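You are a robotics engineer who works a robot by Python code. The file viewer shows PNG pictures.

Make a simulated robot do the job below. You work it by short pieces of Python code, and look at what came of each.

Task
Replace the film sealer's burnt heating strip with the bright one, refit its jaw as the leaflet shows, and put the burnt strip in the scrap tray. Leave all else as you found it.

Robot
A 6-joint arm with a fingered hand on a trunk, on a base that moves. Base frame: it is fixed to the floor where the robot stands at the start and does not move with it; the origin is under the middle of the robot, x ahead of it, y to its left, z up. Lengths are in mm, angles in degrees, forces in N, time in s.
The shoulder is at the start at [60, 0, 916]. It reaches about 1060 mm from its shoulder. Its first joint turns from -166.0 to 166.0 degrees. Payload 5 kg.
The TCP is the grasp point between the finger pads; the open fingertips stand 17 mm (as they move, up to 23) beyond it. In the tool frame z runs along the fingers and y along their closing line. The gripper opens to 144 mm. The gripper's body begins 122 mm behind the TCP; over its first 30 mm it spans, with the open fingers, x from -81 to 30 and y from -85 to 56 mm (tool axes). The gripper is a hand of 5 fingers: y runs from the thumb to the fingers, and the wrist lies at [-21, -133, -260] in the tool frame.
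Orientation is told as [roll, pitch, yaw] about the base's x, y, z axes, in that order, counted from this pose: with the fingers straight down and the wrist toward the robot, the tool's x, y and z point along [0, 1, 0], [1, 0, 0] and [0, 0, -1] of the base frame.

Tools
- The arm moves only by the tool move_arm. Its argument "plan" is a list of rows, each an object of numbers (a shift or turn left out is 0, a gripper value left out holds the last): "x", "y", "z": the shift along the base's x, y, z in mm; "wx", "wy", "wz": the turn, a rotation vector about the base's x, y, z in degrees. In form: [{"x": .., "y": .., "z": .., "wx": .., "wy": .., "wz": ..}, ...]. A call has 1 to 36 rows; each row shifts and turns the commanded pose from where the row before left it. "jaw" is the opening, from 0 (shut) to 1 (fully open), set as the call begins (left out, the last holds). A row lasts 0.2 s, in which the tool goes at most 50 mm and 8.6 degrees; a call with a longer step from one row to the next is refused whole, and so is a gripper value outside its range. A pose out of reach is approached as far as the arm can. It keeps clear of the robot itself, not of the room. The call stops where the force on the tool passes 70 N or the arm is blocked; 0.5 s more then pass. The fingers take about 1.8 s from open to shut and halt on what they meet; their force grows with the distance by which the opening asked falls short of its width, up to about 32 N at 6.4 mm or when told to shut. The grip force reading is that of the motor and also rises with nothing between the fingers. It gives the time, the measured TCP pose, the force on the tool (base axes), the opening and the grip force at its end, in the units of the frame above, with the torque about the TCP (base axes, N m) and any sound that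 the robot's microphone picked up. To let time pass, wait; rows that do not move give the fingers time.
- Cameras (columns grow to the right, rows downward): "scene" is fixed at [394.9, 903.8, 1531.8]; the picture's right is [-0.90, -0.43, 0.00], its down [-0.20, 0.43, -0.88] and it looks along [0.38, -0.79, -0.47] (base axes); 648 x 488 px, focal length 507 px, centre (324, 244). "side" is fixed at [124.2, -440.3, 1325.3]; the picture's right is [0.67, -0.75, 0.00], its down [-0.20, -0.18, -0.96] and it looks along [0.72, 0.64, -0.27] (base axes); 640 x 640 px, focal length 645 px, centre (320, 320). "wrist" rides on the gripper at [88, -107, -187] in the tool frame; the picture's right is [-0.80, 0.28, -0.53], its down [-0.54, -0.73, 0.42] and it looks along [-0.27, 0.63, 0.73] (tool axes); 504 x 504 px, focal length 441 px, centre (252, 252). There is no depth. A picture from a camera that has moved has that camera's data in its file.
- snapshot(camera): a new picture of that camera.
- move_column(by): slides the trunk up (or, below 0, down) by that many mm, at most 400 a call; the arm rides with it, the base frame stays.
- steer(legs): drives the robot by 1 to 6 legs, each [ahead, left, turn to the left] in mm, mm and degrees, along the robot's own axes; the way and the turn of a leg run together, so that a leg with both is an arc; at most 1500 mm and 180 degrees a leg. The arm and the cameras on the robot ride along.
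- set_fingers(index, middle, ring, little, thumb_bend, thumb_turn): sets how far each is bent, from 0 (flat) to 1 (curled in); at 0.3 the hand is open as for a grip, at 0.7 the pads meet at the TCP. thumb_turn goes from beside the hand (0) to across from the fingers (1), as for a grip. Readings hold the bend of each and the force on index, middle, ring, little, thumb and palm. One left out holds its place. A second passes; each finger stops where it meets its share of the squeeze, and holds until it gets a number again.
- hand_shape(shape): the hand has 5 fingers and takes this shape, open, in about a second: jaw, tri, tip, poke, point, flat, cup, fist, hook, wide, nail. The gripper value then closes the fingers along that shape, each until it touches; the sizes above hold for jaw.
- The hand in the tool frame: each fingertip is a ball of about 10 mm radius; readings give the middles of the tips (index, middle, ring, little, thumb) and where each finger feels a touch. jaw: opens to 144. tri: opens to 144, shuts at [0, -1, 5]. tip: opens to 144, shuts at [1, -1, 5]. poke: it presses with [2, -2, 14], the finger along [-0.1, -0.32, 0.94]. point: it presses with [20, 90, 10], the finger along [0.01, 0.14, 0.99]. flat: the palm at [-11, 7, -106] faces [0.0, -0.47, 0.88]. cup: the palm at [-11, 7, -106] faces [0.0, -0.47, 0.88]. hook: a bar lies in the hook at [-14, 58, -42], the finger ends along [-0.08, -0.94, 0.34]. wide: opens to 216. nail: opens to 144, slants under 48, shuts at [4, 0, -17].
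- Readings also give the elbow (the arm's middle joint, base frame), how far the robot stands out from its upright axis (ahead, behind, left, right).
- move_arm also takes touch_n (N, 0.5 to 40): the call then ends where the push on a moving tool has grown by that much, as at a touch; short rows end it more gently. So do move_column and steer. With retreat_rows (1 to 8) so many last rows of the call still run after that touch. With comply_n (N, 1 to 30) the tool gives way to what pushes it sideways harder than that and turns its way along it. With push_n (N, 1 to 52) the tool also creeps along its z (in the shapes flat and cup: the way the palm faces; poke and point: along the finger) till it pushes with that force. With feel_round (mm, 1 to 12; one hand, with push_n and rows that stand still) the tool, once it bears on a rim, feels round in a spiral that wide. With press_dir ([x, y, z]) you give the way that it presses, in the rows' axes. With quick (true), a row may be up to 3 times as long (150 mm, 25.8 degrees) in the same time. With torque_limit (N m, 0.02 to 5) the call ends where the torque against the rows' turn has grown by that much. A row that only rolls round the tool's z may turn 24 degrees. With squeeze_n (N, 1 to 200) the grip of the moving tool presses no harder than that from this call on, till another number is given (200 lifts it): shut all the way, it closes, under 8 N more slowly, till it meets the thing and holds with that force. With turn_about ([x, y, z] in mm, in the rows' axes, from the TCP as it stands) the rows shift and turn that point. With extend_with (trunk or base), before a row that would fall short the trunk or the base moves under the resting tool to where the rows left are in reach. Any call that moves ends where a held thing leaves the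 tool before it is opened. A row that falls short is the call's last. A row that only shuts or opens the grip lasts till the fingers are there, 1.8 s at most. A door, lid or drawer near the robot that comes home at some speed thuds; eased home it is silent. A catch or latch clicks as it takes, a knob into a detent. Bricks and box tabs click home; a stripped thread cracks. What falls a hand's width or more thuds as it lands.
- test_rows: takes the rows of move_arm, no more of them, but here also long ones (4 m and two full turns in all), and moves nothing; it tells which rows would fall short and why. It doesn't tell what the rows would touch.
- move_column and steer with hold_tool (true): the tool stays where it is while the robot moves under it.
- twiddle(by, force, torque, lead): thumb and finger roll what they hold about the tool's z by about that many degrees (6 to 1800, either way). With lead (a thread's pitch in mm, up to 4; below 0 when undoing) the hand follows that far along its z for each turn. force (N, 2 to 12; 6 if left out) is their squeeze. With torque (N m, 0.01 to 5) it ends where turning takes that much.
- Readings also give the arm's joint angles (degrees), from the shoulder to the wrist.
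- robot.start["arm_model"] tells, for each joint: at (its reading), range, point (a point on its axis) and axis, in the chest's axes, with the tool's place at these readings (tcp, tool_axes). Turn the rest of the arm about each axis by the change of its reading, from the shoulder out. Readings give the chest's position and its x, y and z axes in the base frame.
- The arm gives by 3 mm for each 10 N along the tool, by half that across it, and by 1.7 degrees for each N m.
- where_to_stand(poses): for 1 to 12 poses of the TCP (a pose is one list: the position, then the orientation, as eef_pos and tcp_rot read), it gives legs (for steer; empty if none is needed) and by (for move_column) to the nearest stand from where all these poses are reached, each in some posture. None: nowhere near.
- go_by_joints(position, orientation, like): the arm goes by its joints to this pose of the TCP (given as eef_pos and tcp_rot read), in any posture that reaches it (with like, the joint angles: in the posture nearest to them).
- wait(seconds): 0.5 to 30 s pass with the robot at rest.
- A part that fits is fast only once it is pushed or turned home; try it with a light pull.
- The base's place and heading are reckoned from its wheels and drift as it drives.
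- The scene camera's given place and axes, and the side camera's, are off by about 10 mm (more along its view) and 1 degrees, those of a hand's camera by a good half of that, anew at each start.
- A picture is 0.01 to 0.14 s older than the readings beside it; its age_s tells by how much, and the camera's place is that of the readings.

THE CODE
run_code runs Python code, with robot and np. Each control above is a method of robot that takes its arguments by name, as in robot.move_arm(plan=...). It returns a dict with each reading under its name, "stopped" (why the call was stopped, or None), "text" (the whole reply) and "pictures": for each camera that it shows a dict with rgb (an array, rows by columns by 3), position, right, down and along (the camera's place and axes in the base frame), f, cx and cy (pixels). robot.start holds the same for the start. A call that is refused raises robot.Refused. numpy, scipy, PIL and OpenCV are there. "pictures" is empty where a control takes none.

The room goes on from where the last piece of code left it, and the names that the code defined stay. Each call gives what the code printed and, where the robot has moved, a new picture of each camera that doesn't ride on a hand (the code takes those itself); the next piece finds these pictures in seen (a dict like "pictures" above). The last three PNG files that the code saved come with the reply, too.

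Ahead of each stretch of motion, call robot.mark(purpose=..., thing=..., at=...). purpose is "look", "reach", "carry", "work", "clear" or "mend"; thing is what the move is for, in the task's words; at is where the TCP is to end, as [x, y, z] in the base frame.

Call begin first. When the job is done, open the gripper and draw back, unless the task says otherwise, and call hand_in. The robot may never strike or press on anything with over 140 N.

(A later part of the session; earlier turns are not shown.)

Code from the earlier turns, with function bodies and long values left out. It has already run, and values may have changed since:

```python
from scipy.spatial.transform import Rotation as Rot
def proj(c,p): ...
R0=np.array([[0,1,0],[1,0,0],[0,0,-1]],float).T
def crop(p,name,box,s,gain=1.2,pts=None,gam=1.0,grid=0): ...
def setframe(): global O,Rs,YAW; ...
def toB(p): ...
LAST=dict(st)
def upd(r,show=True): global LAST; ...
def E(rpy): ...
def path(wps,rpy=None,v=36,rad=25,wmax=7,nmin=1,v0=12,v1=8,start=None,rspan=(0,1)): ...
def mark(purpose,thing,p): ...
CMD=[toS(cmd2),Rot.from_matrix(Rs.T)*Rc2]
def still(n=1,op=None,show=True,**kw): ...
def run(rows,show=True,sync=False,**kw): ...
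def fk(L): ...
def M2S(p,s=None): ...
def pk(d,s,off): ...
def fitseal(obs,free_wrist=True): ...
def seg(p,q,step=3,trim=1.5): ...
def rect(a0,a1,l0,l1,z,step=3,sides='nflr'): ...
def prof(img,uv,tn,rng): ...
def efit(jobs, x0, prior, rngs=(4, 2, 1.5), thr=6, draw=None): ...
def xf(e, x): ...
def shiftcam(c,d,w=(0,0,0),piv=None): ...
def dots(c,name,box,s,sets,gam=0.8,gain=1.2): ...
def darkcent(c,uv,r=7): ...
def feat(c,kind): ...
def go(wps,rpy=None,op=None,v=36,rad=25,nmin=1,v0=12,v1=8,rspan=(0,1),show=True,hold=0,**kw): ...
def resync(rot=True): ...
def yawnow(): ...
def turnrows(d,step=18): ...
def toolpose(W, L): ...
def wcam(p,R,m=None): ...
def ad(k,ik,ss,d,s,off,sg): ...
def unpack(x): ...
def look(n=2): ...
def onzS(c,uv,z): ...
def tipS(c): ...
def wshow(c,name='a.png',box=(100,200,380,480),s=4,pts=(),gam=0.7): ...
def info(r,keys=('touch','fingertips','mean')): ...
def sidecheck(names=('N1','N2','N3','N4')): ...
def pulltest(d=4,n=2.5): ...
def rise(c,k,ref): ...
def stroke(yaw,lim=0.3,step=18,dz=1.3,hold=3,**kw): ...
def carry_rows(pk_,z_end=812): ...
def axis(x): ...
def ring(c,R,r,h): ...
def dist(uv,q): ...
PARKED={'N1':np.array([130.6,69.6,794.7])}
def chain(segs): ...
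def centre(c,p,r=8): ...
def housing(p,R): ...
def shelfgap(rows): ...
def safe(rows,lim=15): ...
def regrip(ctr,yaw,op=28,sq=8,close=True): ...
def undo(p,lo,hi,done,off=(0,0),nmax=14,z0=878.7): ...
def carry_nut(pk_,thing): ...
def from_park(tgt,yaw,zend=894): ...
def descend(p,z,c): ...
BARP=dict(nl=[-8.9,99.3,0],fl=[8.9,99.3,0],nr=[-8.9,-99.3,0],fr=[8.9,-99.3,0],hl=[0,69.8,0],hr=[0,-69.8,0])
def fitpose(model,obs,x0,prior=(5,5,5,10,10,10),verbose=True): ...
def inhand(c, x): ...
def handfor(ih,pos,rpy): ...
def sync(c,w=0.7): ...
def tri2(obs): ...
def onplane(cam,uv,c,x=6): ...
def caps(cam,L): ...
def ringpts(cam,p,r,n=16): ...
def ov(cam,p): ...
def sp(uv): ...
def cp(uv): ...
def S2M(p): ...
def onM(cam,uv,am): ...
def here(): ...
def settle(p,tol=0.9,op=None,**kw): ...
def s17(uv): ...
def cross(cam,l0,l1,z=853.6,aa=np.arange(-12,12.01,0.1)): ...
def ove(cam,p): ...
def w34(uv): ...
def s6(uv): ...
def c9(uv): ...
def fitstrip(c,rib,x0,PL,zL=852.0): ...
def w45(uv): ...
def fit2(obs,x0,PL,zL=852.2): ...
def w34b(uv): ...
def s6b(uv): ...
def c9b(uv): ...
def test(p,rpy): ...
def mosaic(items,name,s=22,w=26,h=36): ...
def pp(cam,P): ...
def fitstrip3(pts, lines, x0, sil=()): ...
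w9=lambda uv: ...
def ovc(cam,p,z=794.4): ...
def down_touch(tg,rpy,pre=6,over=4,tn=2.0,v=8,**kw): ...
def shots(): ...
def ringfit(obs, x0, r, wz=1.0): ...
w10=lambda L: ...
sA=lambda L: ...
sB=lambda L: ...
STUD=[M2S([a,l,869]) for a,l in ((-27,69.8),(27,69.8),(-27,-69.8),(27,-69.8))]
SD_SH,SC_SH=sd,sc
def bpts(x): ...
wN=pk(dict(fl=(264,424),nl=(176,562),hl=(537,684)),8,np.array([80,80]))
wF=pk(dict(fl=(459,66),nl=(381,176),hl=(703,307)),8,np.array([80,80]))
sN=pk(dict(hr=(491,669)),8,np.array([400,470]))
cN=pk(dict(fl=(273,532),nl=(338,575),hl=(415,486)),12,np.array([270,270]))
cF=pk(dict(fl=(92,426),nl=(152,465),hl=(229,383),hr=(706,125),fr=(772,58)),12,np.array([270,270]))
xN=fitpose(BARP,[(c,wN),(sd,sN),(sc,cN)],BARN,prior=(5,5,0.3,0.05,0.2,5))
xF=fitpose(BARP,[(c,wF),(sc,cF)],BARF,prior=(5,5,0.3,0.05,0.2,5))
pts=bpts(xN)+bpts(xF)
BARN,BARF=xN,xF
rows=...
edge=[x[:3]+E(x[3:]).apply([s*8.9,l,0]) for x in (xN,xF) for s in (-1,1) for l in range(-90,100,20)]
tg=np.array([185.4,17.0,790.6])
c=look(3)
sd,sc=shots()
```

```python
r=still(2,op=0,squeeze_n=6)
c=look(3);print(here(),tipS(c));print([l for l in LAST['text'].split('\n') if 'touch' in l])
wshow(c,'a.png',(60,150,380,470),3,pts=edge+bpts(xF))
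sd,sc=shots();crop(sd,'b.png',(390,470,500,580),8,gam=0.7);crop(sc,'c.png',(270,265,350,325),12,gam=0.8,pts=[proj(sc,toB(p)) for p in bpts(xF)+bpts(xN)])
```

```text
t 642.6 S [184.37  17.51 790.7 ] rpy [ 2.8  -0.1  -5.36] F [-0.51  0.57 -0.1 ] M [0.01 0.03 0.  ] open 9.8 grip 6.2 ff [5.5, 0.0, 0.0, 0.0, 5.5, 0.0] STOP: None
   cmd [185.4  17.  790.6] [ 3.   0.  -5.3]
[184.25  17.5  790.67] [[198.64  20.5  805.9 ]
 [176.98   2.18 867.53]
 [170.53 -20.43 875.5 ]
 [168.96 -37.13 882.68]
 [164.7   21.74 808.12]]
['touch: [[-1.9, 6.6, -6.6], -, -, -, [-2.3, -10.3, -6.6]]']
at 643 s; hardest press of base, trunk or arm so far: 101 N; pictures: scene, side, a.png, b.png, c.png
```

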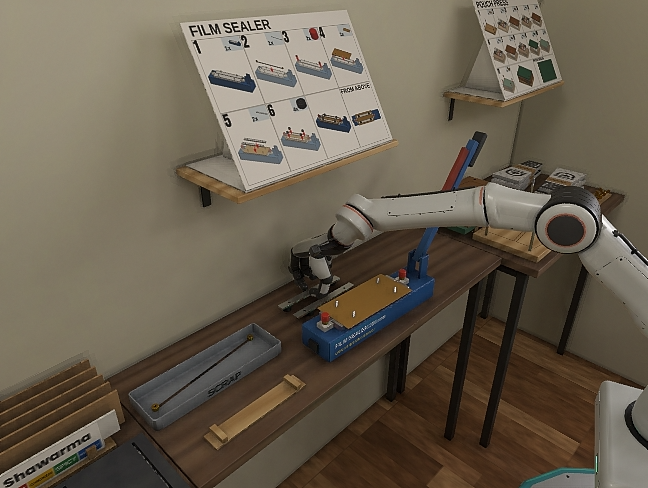

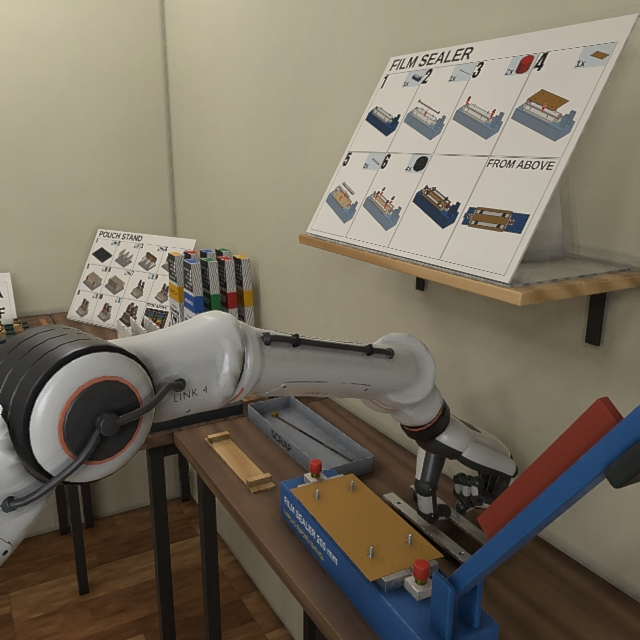

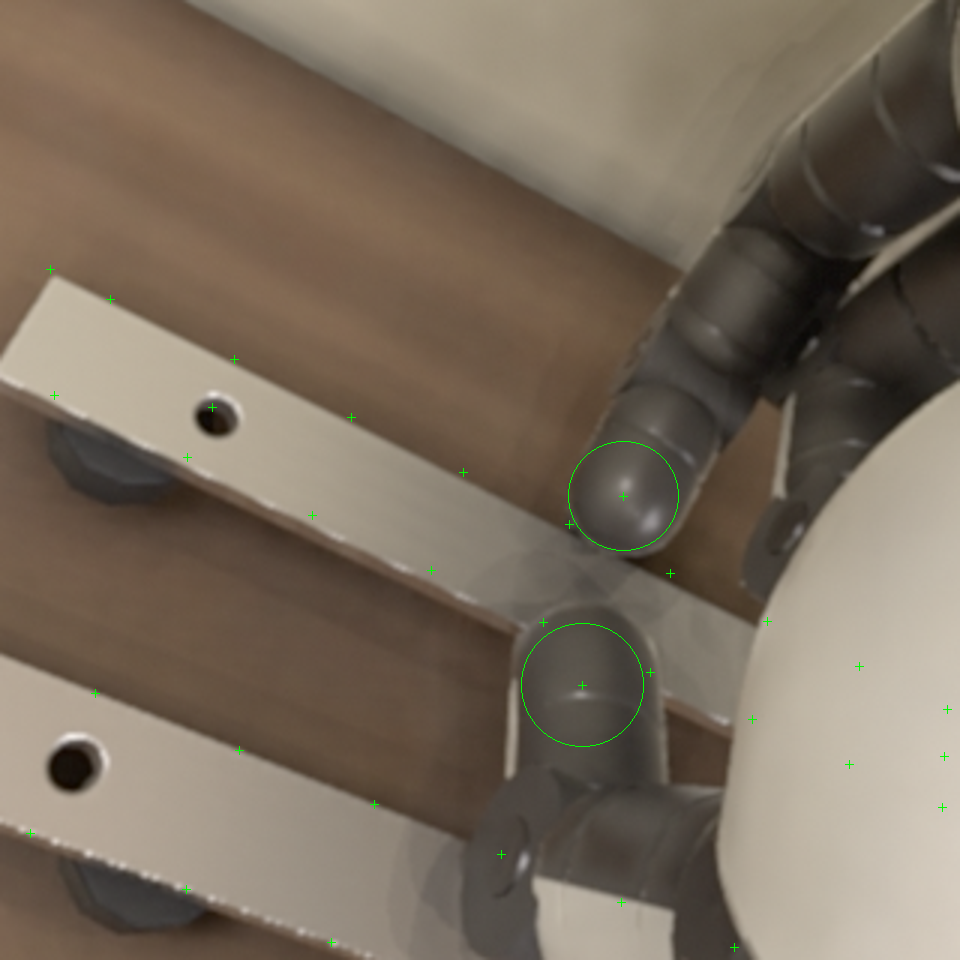

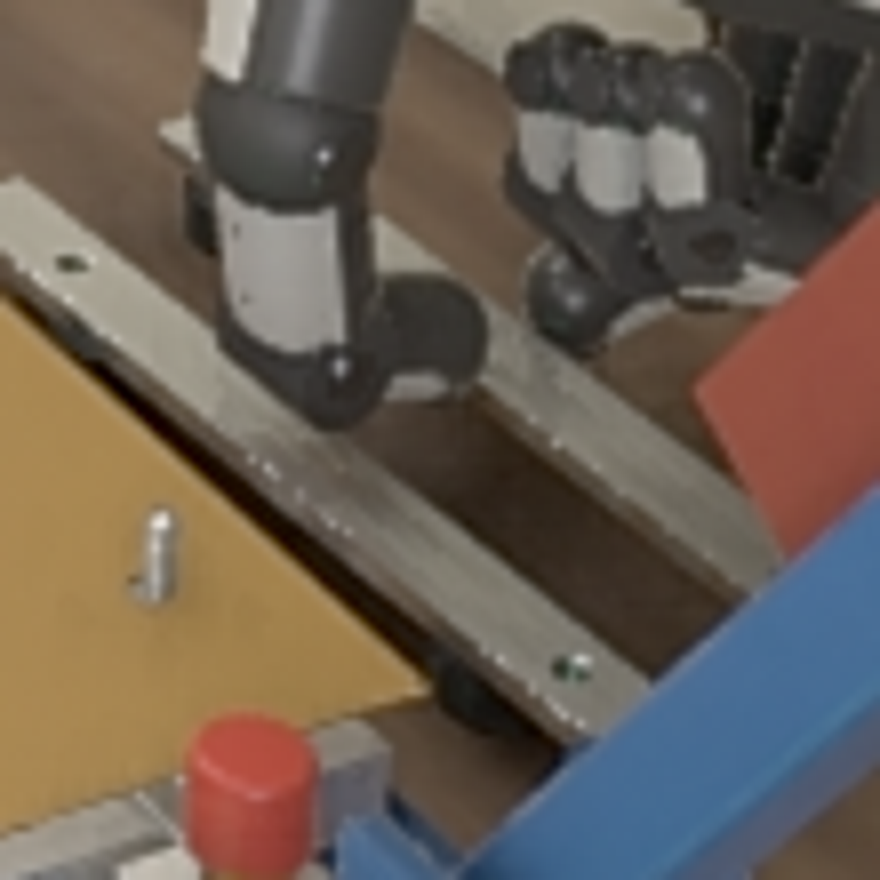

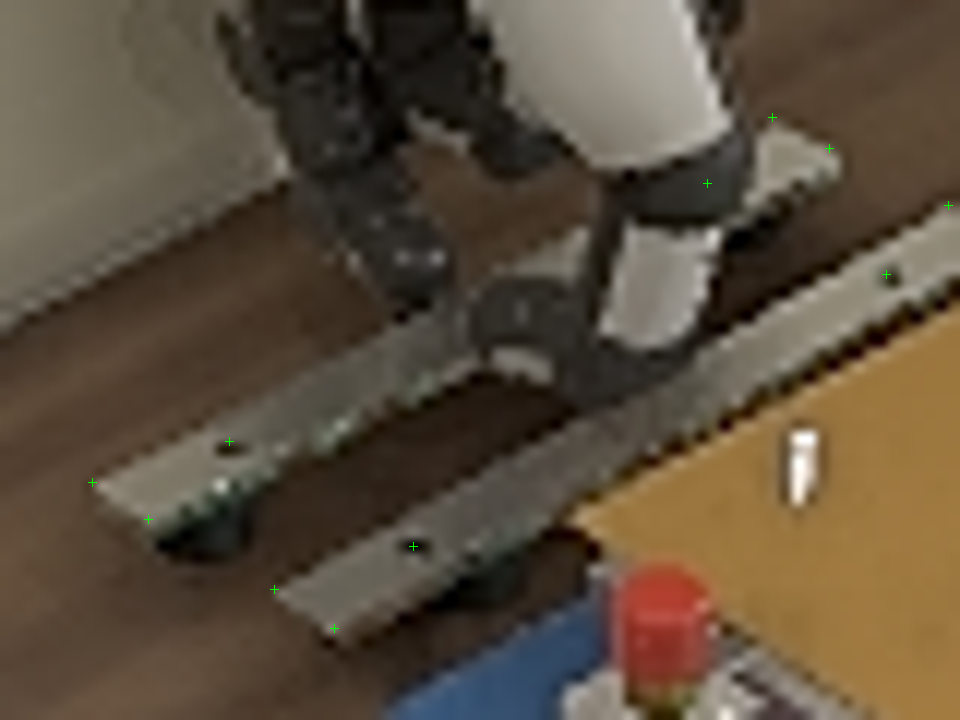

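```python
mark('carry','front clamp bar',[-14.6,6.6,850])
rows=chain([([[185.4,17,802]],None,dict(v=6,v0=3,v1=20)),([[185.4,17,818],[150,14,850],[124,12,890],[10,7,888],[-14.6,6.6,881],[-14.6,6.6,871]],(3,0,-6.8),dict(v=26,rad=18,v0=10,v1=5))])
print(len(rows),shelfgap(rows).min())
r=run(safe(rows),squeeze_n=9)
c=look(3);sd,sc=shots();print(here(),tipS(c));print([l for l in LAST['text'].split('\n') if 'touch' in l])
xs=np.r_[c['tcp']+[-1.9,-1.7,9.3],0,0,-2.9]
pts=bpts(xs)
wshow(c,'a.png',(40,190,360,440),3.2,pts=pts)
crop(sd,'b.png',(290,460,410,580),8,gam=0.8,pts=[proj(sd,toB(p)) for p in pts]);crop(sc,'c.png',(325,265,420,330),11,gam=0.8,pts=[proj(sc,toB(p)) for p in pts])
```

```text
16 24.271858463750593
t 646.3 S [-15.57   6.47 870.7 ] rpy [ 3.1   0.   -6.96] F [-0.35  0.72  0.1 ] M [-0.01 -0.01  0.02] open 9.0 grip 9.1 ff [8.5, 0.1, 0.1, 0.0, 8.4, 0.1] STOP: None
   cmd [-14.6   6.6 871. ] [ 3.   0.  -6.8]
[-15.47   7.06 870.64] [[ -1.72   8.87 886.25]
 [-20.32  -8.5  954.62]
 [-25.68 -31.04 961.9 ]
 [-30.25 -48.   968.58]
 [-34.64  12.37 888.15]]
['touch: [[-1.5, 6.6, -6.7], -, -, -, [-1.3, -10.5, -5.4]]']
at 646 s; hardest press of base, trunk or arm so far: 101 N; pictures: scene, side, a.png, b.png, c.png
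```

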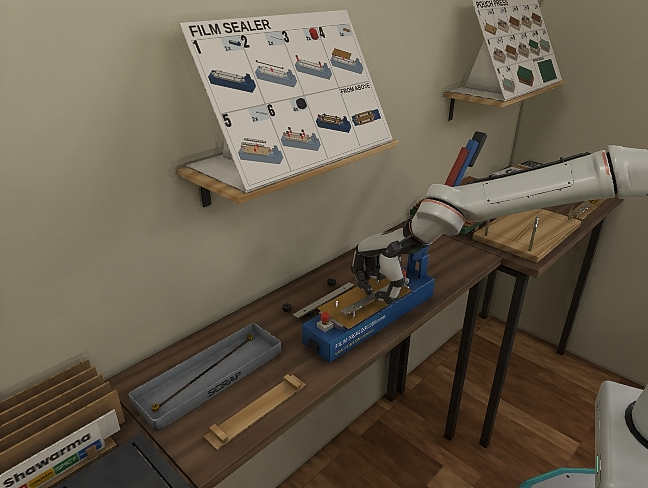

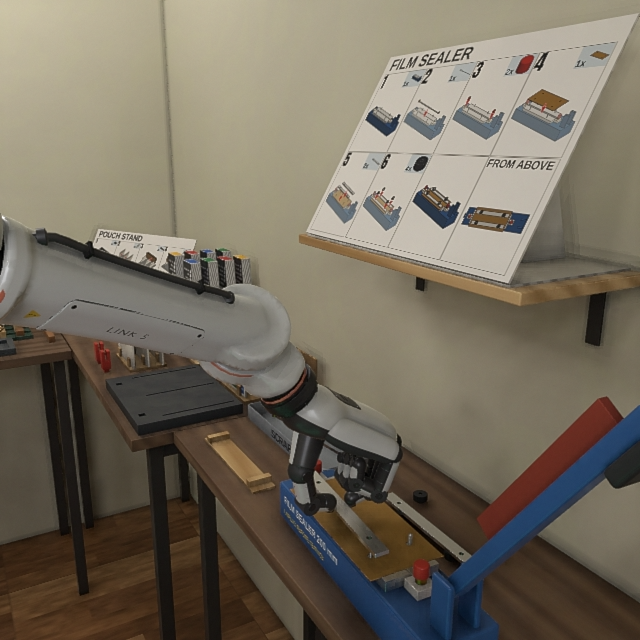

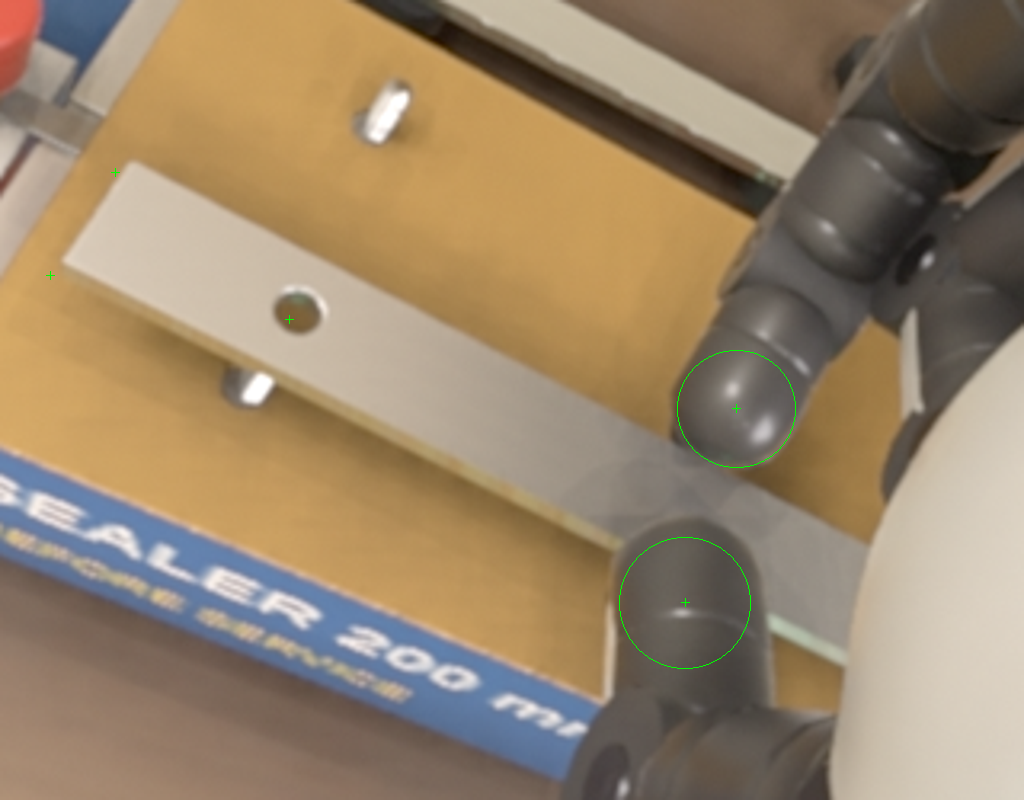

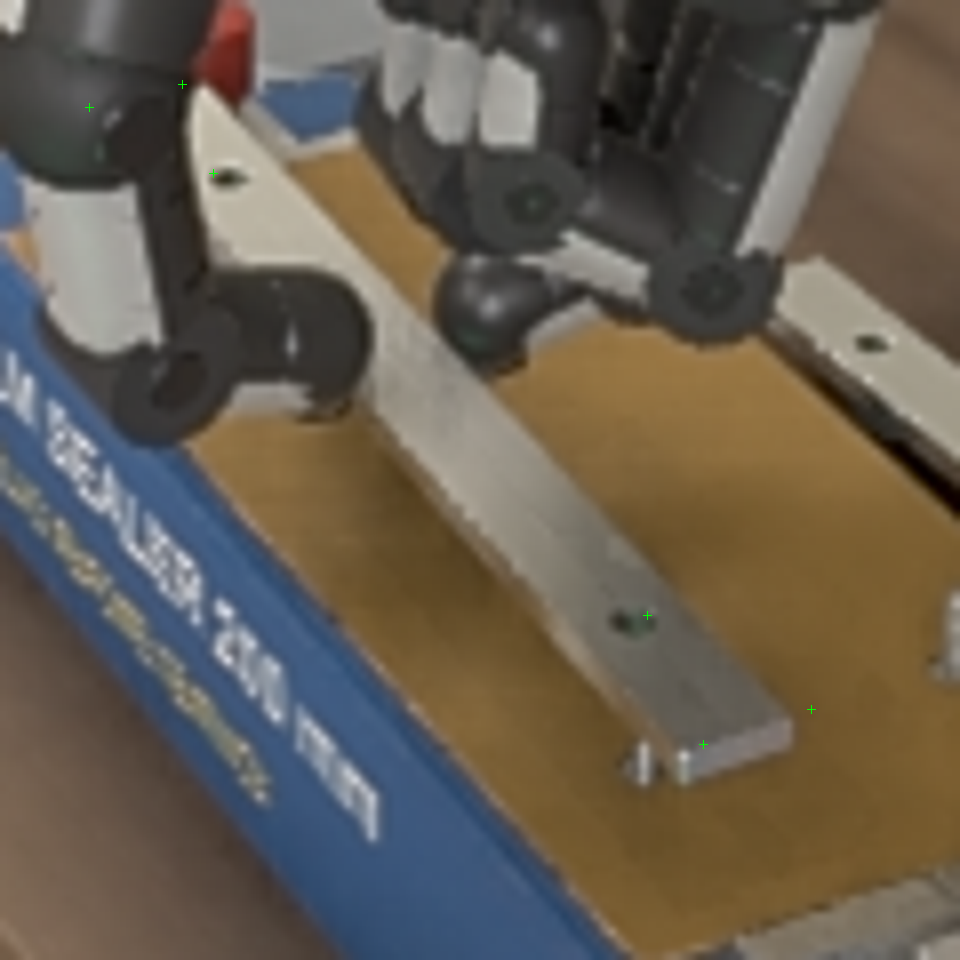

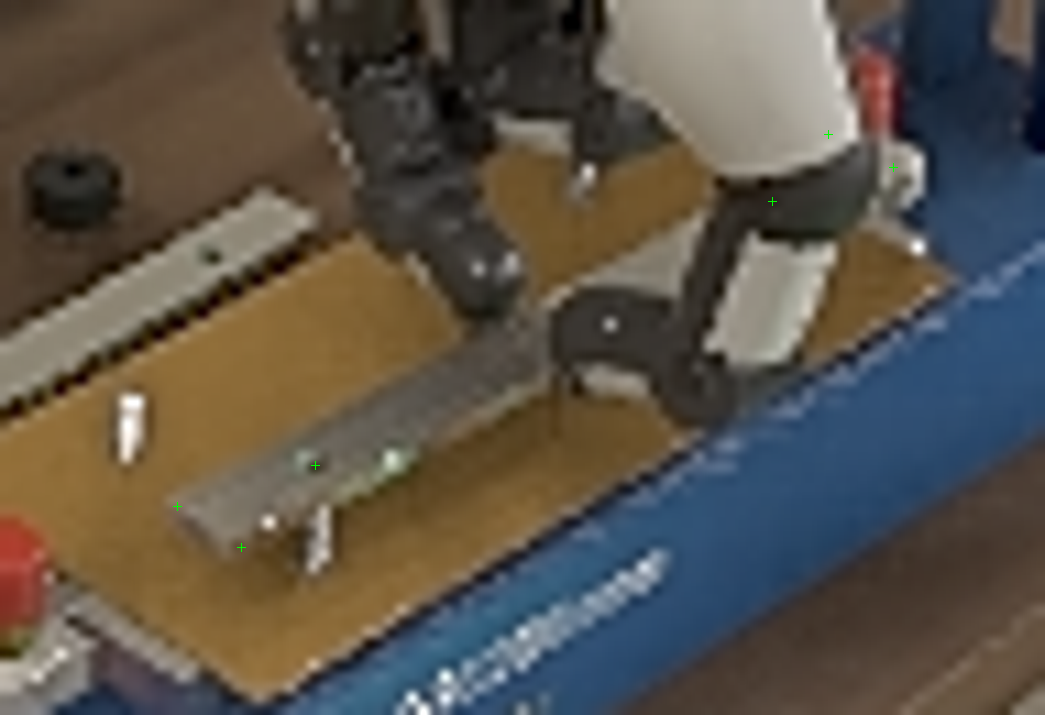

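```python
w=pk(dict(fl=(133,158),nl=(61,261),hl=(300,310)),3.2,np.array([40,190]))
s_=pk(dict(hl=(228,178),hr=(632,623),fr=(791,717),nr=(682,753)),8,np.array([290,460]))
c_=pk(dict(fl=(163,497),nl=(225,535)),11,np.array([325,265]))
xb=fitpose(BARP,[(c,w),(sd,s_),(sc,c_)],xs,prior=(5,5,2,5,5,5))
ih=inhand(c,xb);print(ih[0],ih[1].as_euler('xyz',degrees=True))
ctr=M2S([-27,0,859.3]);print(ctr,handfor(ih,ctr,(0,0,-2.91)))
print(np.array(bpts(xb))[4:],STUD)
```

```text
pose [-17.57   5.39 879.63  -0.27  -2.92  -4.95] res [-0.2  0.1  1.  -0.2 -0.5 -0.1 -0.1 -0.3  0.1 -0.2  0.1 -0.1 -0.2  0.2  0.5  0.1  0.5  0.8]
[-1.9  -2.01  9.17] [-3.35 -2.84  2.15]
[-16.33   4.87 859.3 ] (array([-14.69,   7.26, 850.18]), array([ 3.24,  2.96, -4.89]))
[[-11.53  74.93 879.3 ]
 [-23.6  -64.15 879.97]] [array([-12.79,  74.58, 869.  ]), array([ 41.14,  71.84, 869.  ]), array([-19.87, -64.84, 869.  ]), array([ 34.06, -67.58, 869.  ])]
at 646 s; hardest press of base, trunk or arm so far: 101 N; pictures: none, as the robot has not moved
```

```python
RB=(3.2,0.8,-4.9);tb=np.array([-16.5,4.8,859.3])-E(RB).apply(ih[0]);print(tb)
r=go([tb+[0,0,16.5]],RB,v=2,v0=2,v1=1.5,nmin=3)
def barcheck(ih,keys=(0,2)):
    c=look(3);sd,sc=shots()
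    Rh=Rot.from_matrix(Rs.T@c['R']@R0.T)
    xs=np.r_[c['tcp']+Rh.apply(ih[0]),(Rh*ih[1]).as_euler('xyz',degrees=True)]
    P=np.array(bpts(xs));print('here',here(),'bar',xs,'\nholes',P[4:],'\nstuds',STUD[keys[0]],STUD[keys[1]])
    H0=[np.r_[h[:2],868.5] for h in P[4:]]
    u=proj(c,toB(P[4]));crop(c,'a.png',(u[0]-40,u[1]-30,u[0]+30,u[1]+40),12,gam=0.7,pts=[u,proj(c,toB(H0[0]))])
    u=proj(sd,toB(P[5]));mosaic([(sd,u+[0,5],[u,proj(sd,toB(H0[1]))]),(SD_SH,u+[0,5],[proj(sd,toB(H0[1]))])],'b.png',s=18,w=30,h=40)
    return c,sd,sc,xs
c,sd,sc,xs=barcheck(ih)
```

```text
[-14.51   7.16 850.23]
t 647.4 S [-14.81   7.05 866.3 ] rpy [ 3.2   0.8  -4.86] F [0.16 0.16 0.4 ] M [0.01 0.01 0.02] open 9.0 grip 9.0 ff [8.4, 0.0, 0.0, 0.0, 8.4, 0.0] STOP: None
   cmd [-14.51   7.16 866.73] [ 3.2  0.8 -4.9]
here [-15.38   7.02 866.12] bar [-17.94   4.64 875.    -0.12  -2.18  -2.96] 
holes [[-14.33  74.35 874.86]
 [-21.56 -65.06 875.15]] 
studs [-12.79  74.58 869.  ] [-19.87 -64.84 869.  ]
box 355 526
box 355 526
at 647 s; hardest press of base, trunk or arm so far: 101 N; pictures: scene, side, a.png, b.png
```

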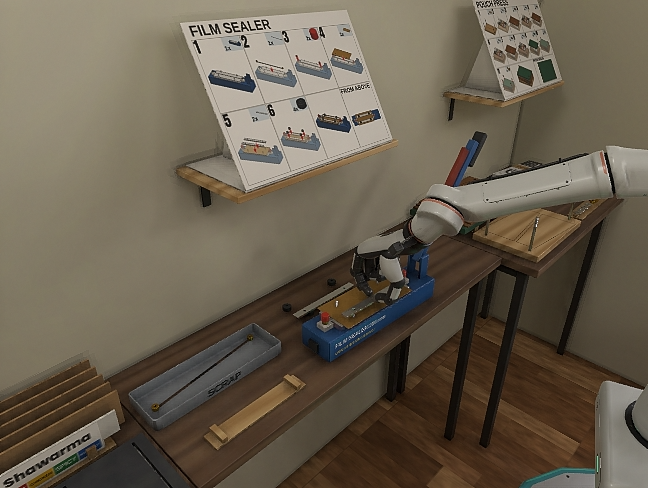

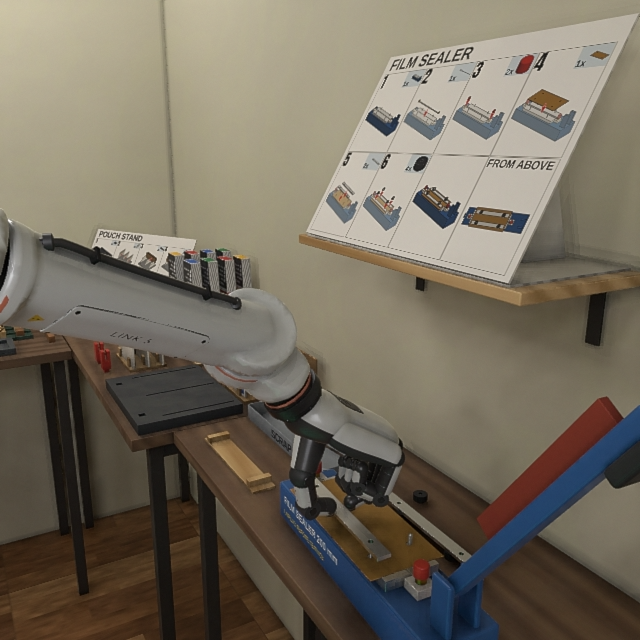

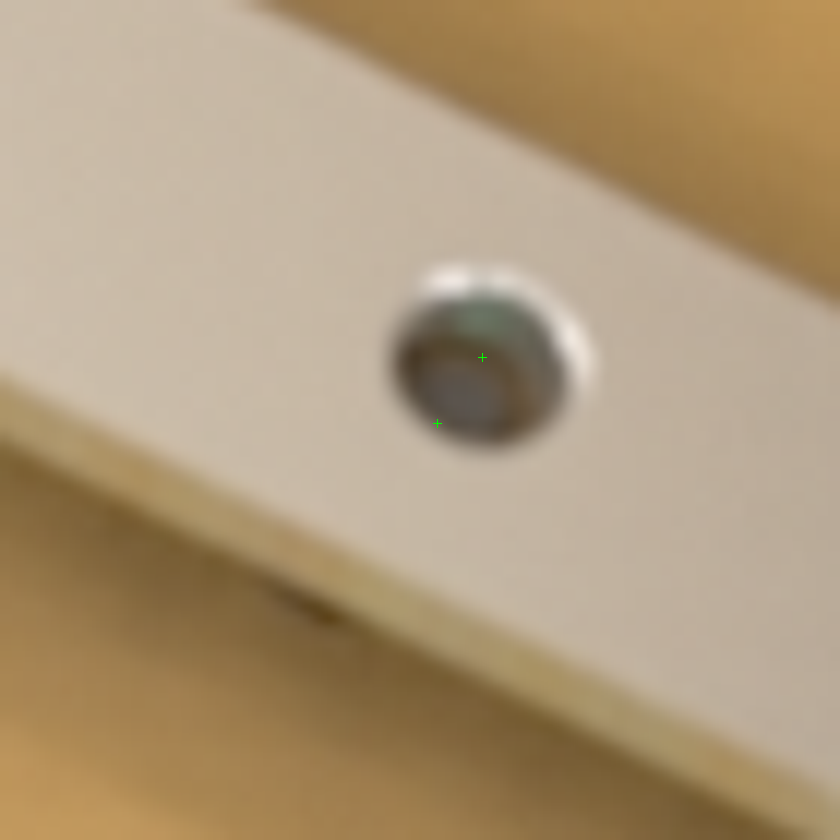

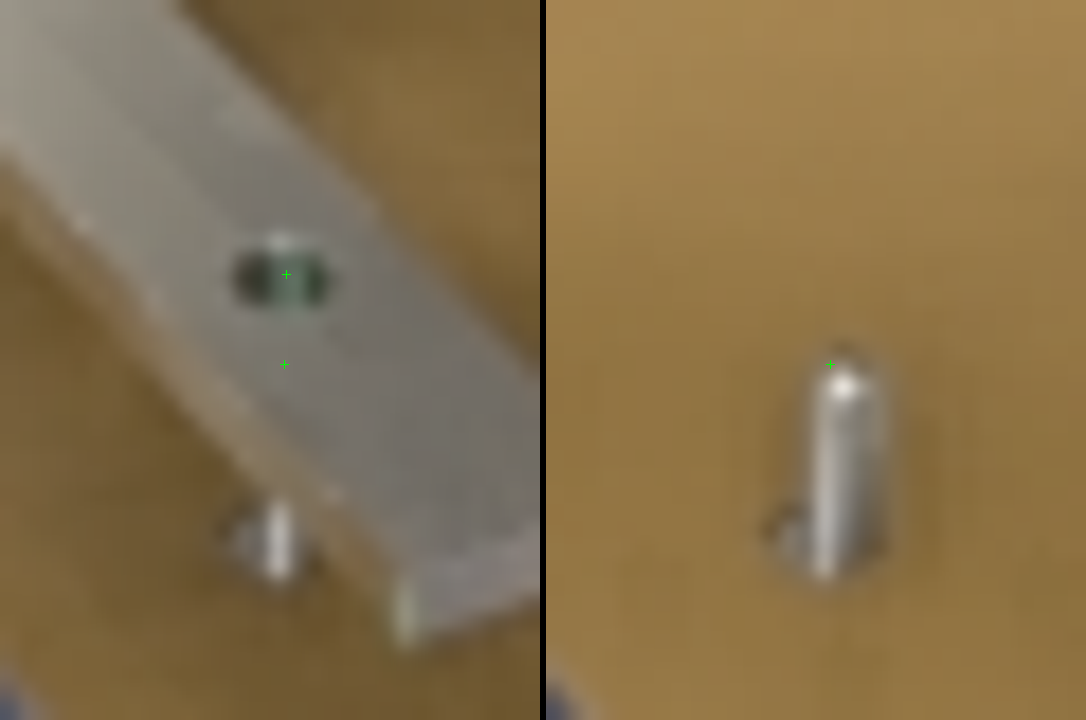

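```python
tb2=tb+[0.9,0,0]
rows=path([tb2+[0,0,14],tb2+[0,0,2]],None,start=tuple(CMD),v=2.5,v0=1.5,v1=2.5,rad=1)+path([tb2-[0,0,3]],None,start=(tb2+[0,0,2],E(RB)),v=1.2,v0=1.2,v1=1.2)
r=run(safe(rows),touch_n=2.5)
print([l for l in LAST['text'].split('\n') if 'touch' in l])
c,sd,sc,xs=barcheck(ih)
crop(sc,'c.png',(325,265,420,340),11,gam=0.8)
```

```text
t 648.6 S [-14.34   6.89 864.5 ] rpy [ 3.2   0.7  -4.86] F [-0.03  0.09  0.  ] M [-0.03 -0.01  0.  ] open 9.2 grip 8.8 ff [8.9, 0.0, 0.1, 0.0, 8.9, 0.1] STOP: stopped in row 4: the force on the tool changed by as much as was asked; the commanded pose now lies on the row's line, as far along as the tool got
   cmd [-13.61   7.16 864.5 ] [ 3.2  0.8 -4.9]
['touch: [[-1.9, 7.3, -7.8], -, -, -, [-3.2, -11.4, -6.5]]']
here [-14.37   7.43 864.23] bar [-16.4    5.59 873.02  -0.05  -2.2   -2.93] 
holes [[-12.83  75.3  872.96]
 [-19.98 -64.12 873.09]] 
studs [-12.79  74.58 869.  ] [-19.87 -64.84 869.  ]
box 356 526
box 356 526
at 649 s; hardest press of base, trunk or arm so far: 101 N; pictures: scene, side, a.png, b.png, c.png
```

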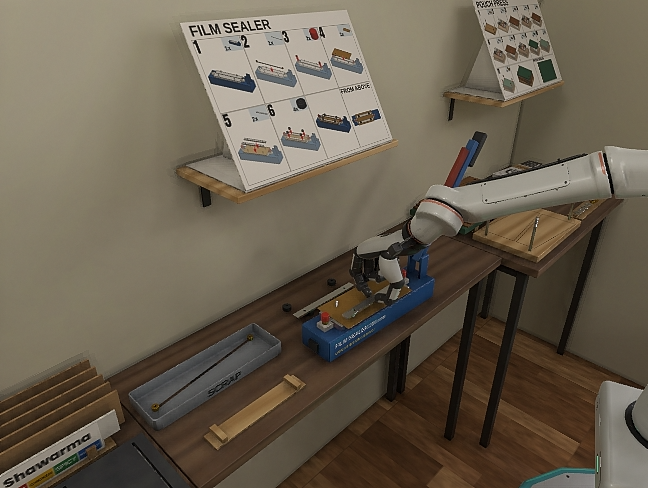

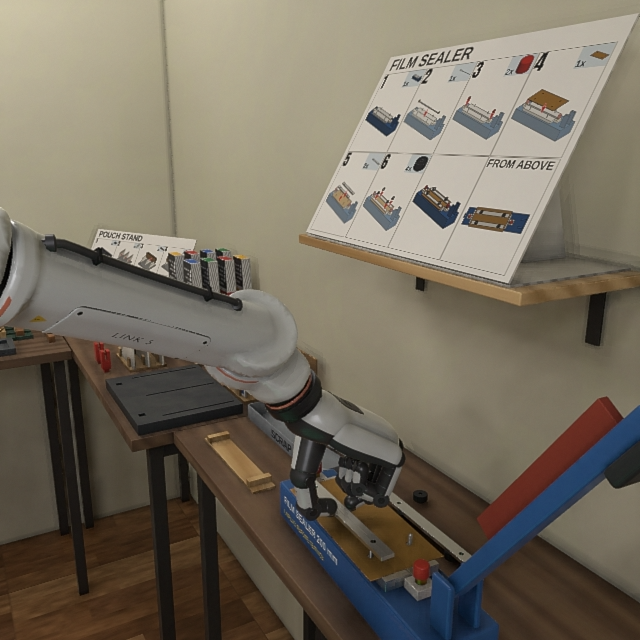

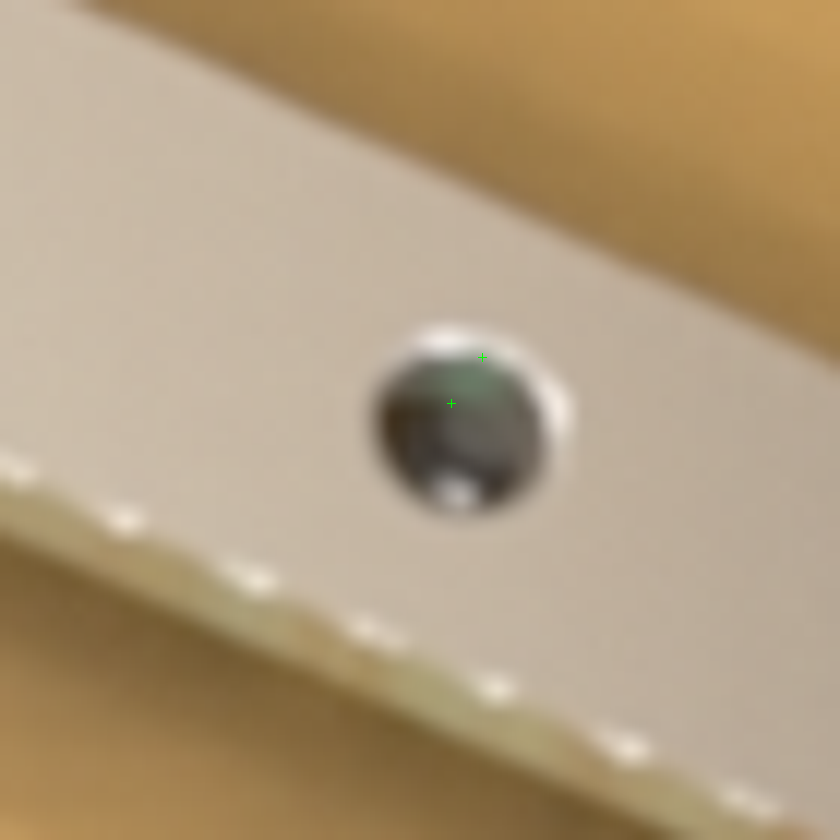

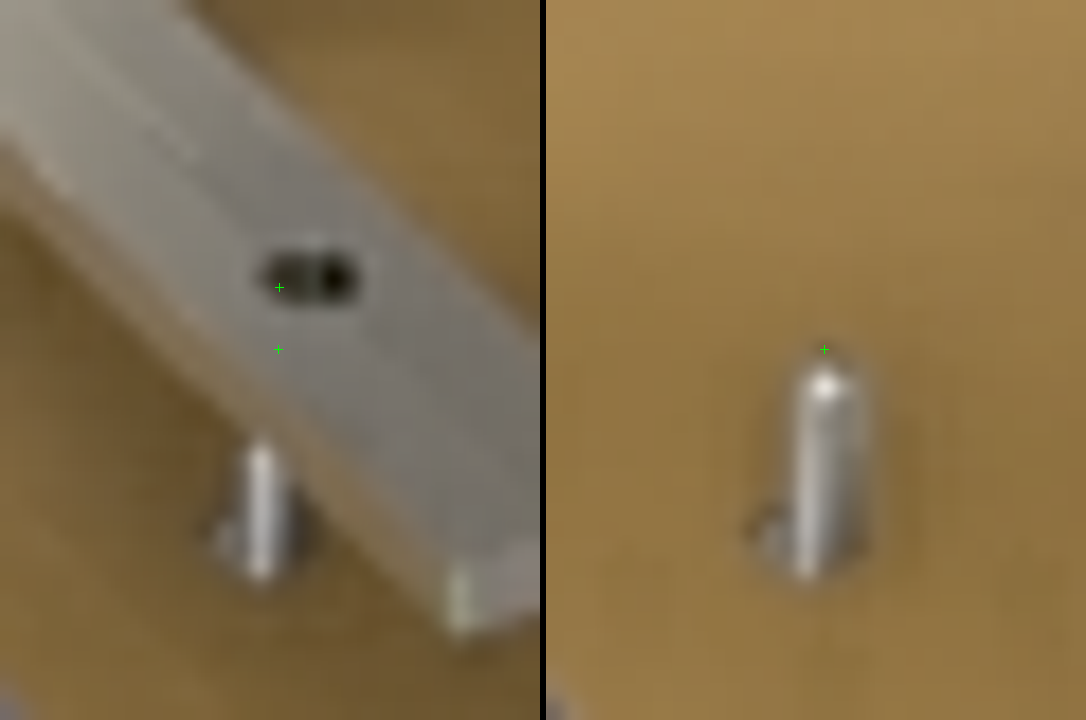

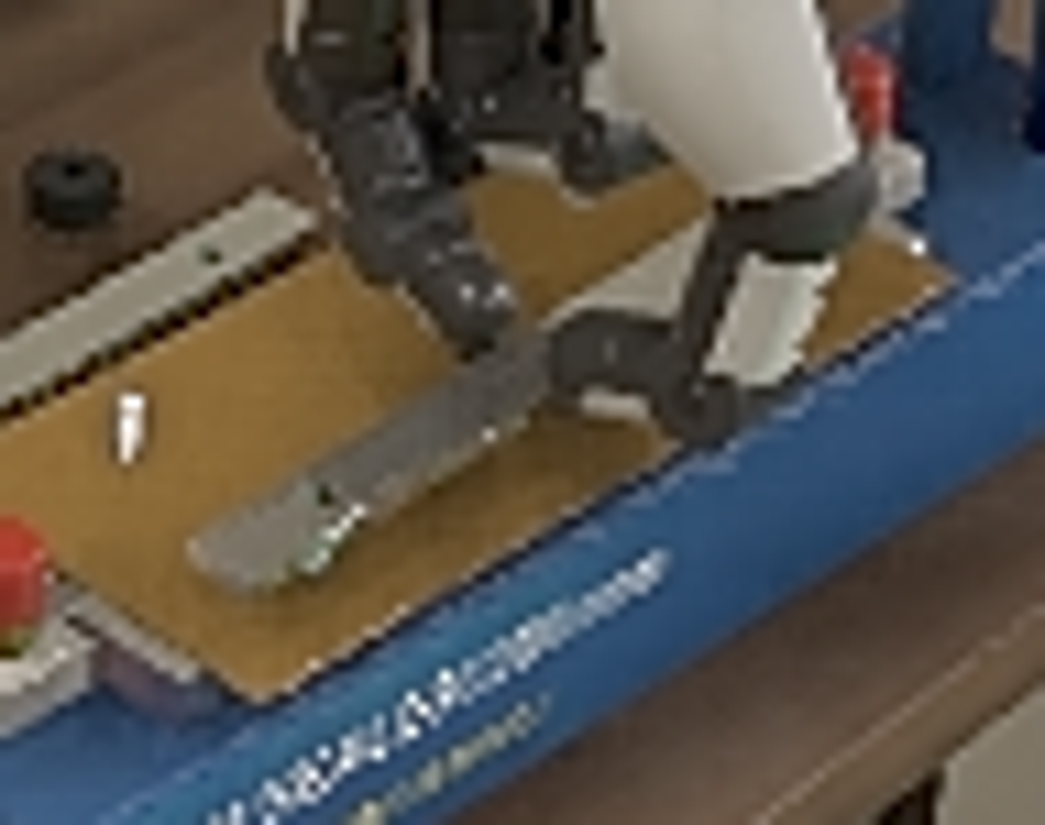

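```python
pts=bpts(xs)
wshow(c,'a.png',(40,190,360,440),3.2,pts=pts)
crop(sd,'b.png',(290,460,410,580),8,gam=0.8,pts=[proj(sd,toB(p)) for p in pts])
print(LAST['text'])
```

```text
t: 648.6
eef_pos: [688.0, 10.0, 864.5]
tcp_rot: [3.2, 0.7, -23.7]
wrist_force: [0.0, 0.1, 0.0]
moment: [-0.03, 0.0, 0.0]
opening: 9.2
finger_force: 8.8
shape: nail
bend: [0.74, 1.0, 1.0, 1.0, 0.51, 1.0]
finger forces: [8.9, 0.0, 0.1, 0.0, 8.9, 0.1]
fingertips: [[3.7, 13.4, -15.5], [-12.1, -3.0, -84.8], [-34.7, -5.6, -93.3], [-51.7, -8.1, -100.9], [3.3, -19.7, -17.4]]
touch: [[-1.9, 7.3, -7.8], -, -, -, [-3.2, -11.4, -6.5]]
joint angles: [-3.4, 10.5, 0.0, 103.2, -34.3, 39.9, 34.1]
elbow: [163.9, 5.4, 1256.7]
joints allow a turn about the tool's z of: [110.0, -10.0]
trunk travel left (down, up): [-323.0, 267.0]
robot x, y, heading: [1.4, -0.8, 0.2]
stands out: [762.0, 319.0, 319.0, 319.0]
chest position: [1.2, 0.6, 913.0]
chest axes: [[1.0, 0.0, -0.001], [0.0, 1.0, -0.0005], [0.001, 0.0005, 1.0]]
hardest press of base, trunk or arm so far: 101 N
stops so far: 2
stopped in row 4: the force on the tool changed by as much as was asked; the commanded pose now lies on the row's line, as far along as the tool got
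at 649 s; hardest press of base, trunk or arm so far: 101 N; pictures: a.png, b.png
```

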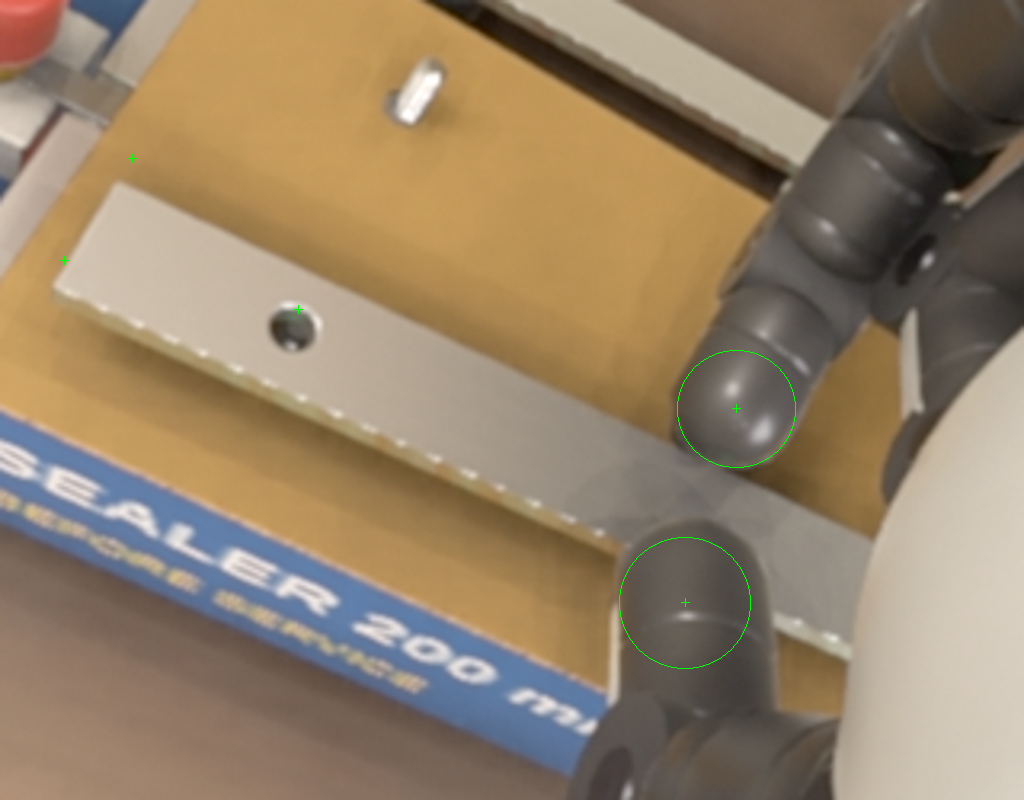

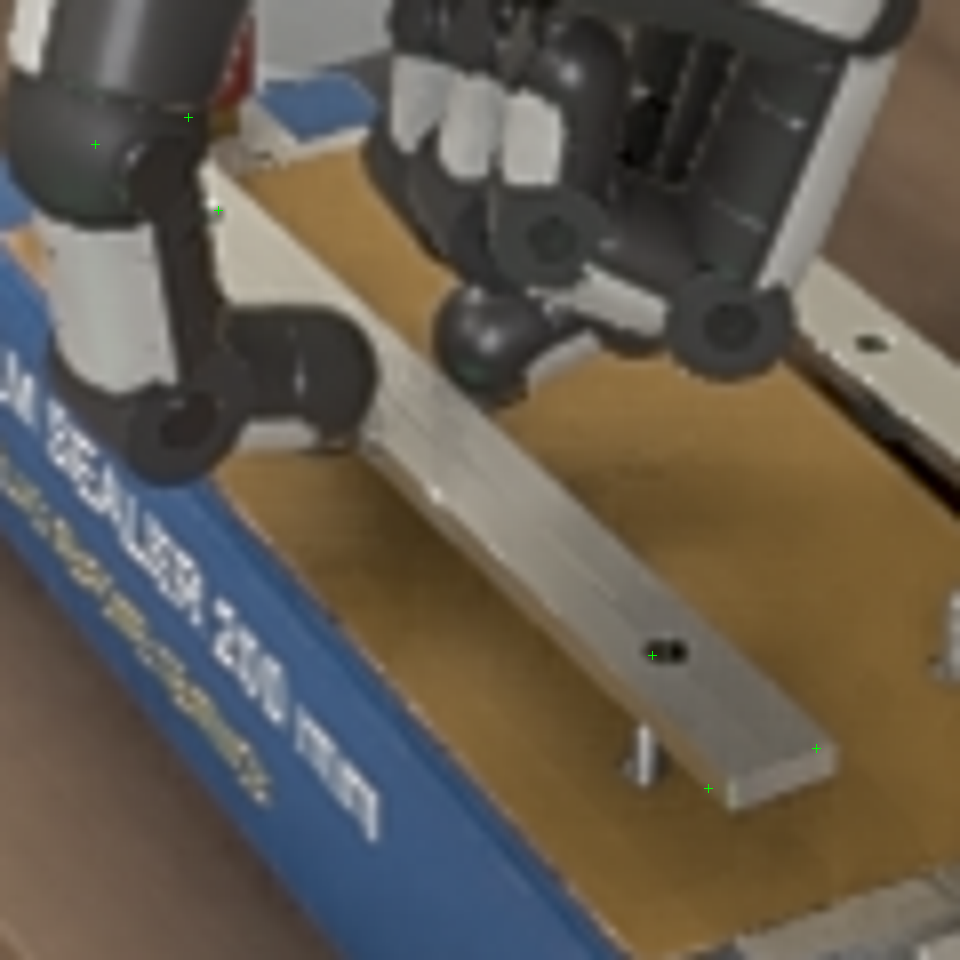

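```python
w=pk(dict(fl=(118,181),nl=(52,287),hl=(294,326)),3.2,np.array([40,190]))
s_=pk(dict(hr=(665,652),fr=(836,745),nr=(733,783)),8,np.array([290,460]))
c_=pk(dict(fl=(182,545),hl=(325,494)),11,np.array([325,265]))
xb2=fitpose(BARP,[(c,w),(sd,s_),(sc,c_)],xs,prior=(5,5,0.7,5,5,5))
ih2=inhand(c,xb2);print(ih2[0],ih2[1].as_euler('xyz',degrees=True))
print(np.array(bpts(xb2))[4:],STUD[0],STUD[2])
# right stud tip from the side view
print(onzS(sd,np.array([356+(825-546)/18,526+372/18]),868.0))
print(onzS(c,np.array([40+433/3.2,190+72/3.2]),868.0),STUD[1])
```

```text
pose [-16.7    5.3  873.06   0.02  -0.69  -0.75] res [-0.  -0.1  0.5 -0.2 -0.7  0.5  0.3  0.1  0.1 -0.2 -0.1  0.   0.6 -0.4 -0.1  0.3]
[-2.18 -2.32  9.22] [-3.29 -1.2   4.24]
[[-15.79  75.1  873.09]
 [-17.62 -64.49 873.04]] [-12.79  74.58 869.  ] [-19.87 -64.84 869.  ]
[-20.9  -65.57 868.  ]
[ 39.5   71.13 868.  ] [ 41.14  71.84 869.  ]
at 649 s; hardest press of base, trunk or arm so far: 101 N; pictures: none, as the robot has not moved
```

```python
RB=(3.2,0.8,-7.0);ih=ih2
p=np.array([-14.3,6.6,864.8])
rows=chain([([p],RB,dict(v=1,v0=1,v1=1,nmin=3)),([p-[0,0,6]],RB,dict(v=1,v0=1,v1=1))])
r=run(safe(rows),touch_n=3)
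print([l for l in LAST['text'].split('\n') if 'touch' in l])
c,sd,sc,xs=barcheck(ih)
crop(sc,'c.png',(325,265,420,340),11,gam=0.8)
```

```text
t 650.7 S [-14.46   6.64 859.1 ] rpy [ 3.2   0.9  -7.06] F [0.95 0.01 0.3 ] M [-0.03 -0.   -0.05] open 9.2 grip 9.2 ff [8.4, 0.1, 0.0, 0.0, 8.3, 0.0] STOP: None
   cmd [-14.3   6.6 858.8] [ 3.2  0.8 -7. ]
['touch: [[-1.9, 7.2, -7.0], -, -, -, [-3.4, -11.3, -7.0]]']
here [-14.48   7.16 858.95] bar [-16.86   5.13 867.91  -0.05  -0.55  -2.91] 
holes [[-13.32  74.84 867.86]
 [-20.41 -64.58 867.97]] 
studs [-12.79  74.58 869.  ] [-19.87 -64.84 869.  ]
box 356 531
box 356 531
at 651 s; hardest press of base, trunk or arm so far: 101 N; pictures: scene, side, a.png, b.png, c.png
```

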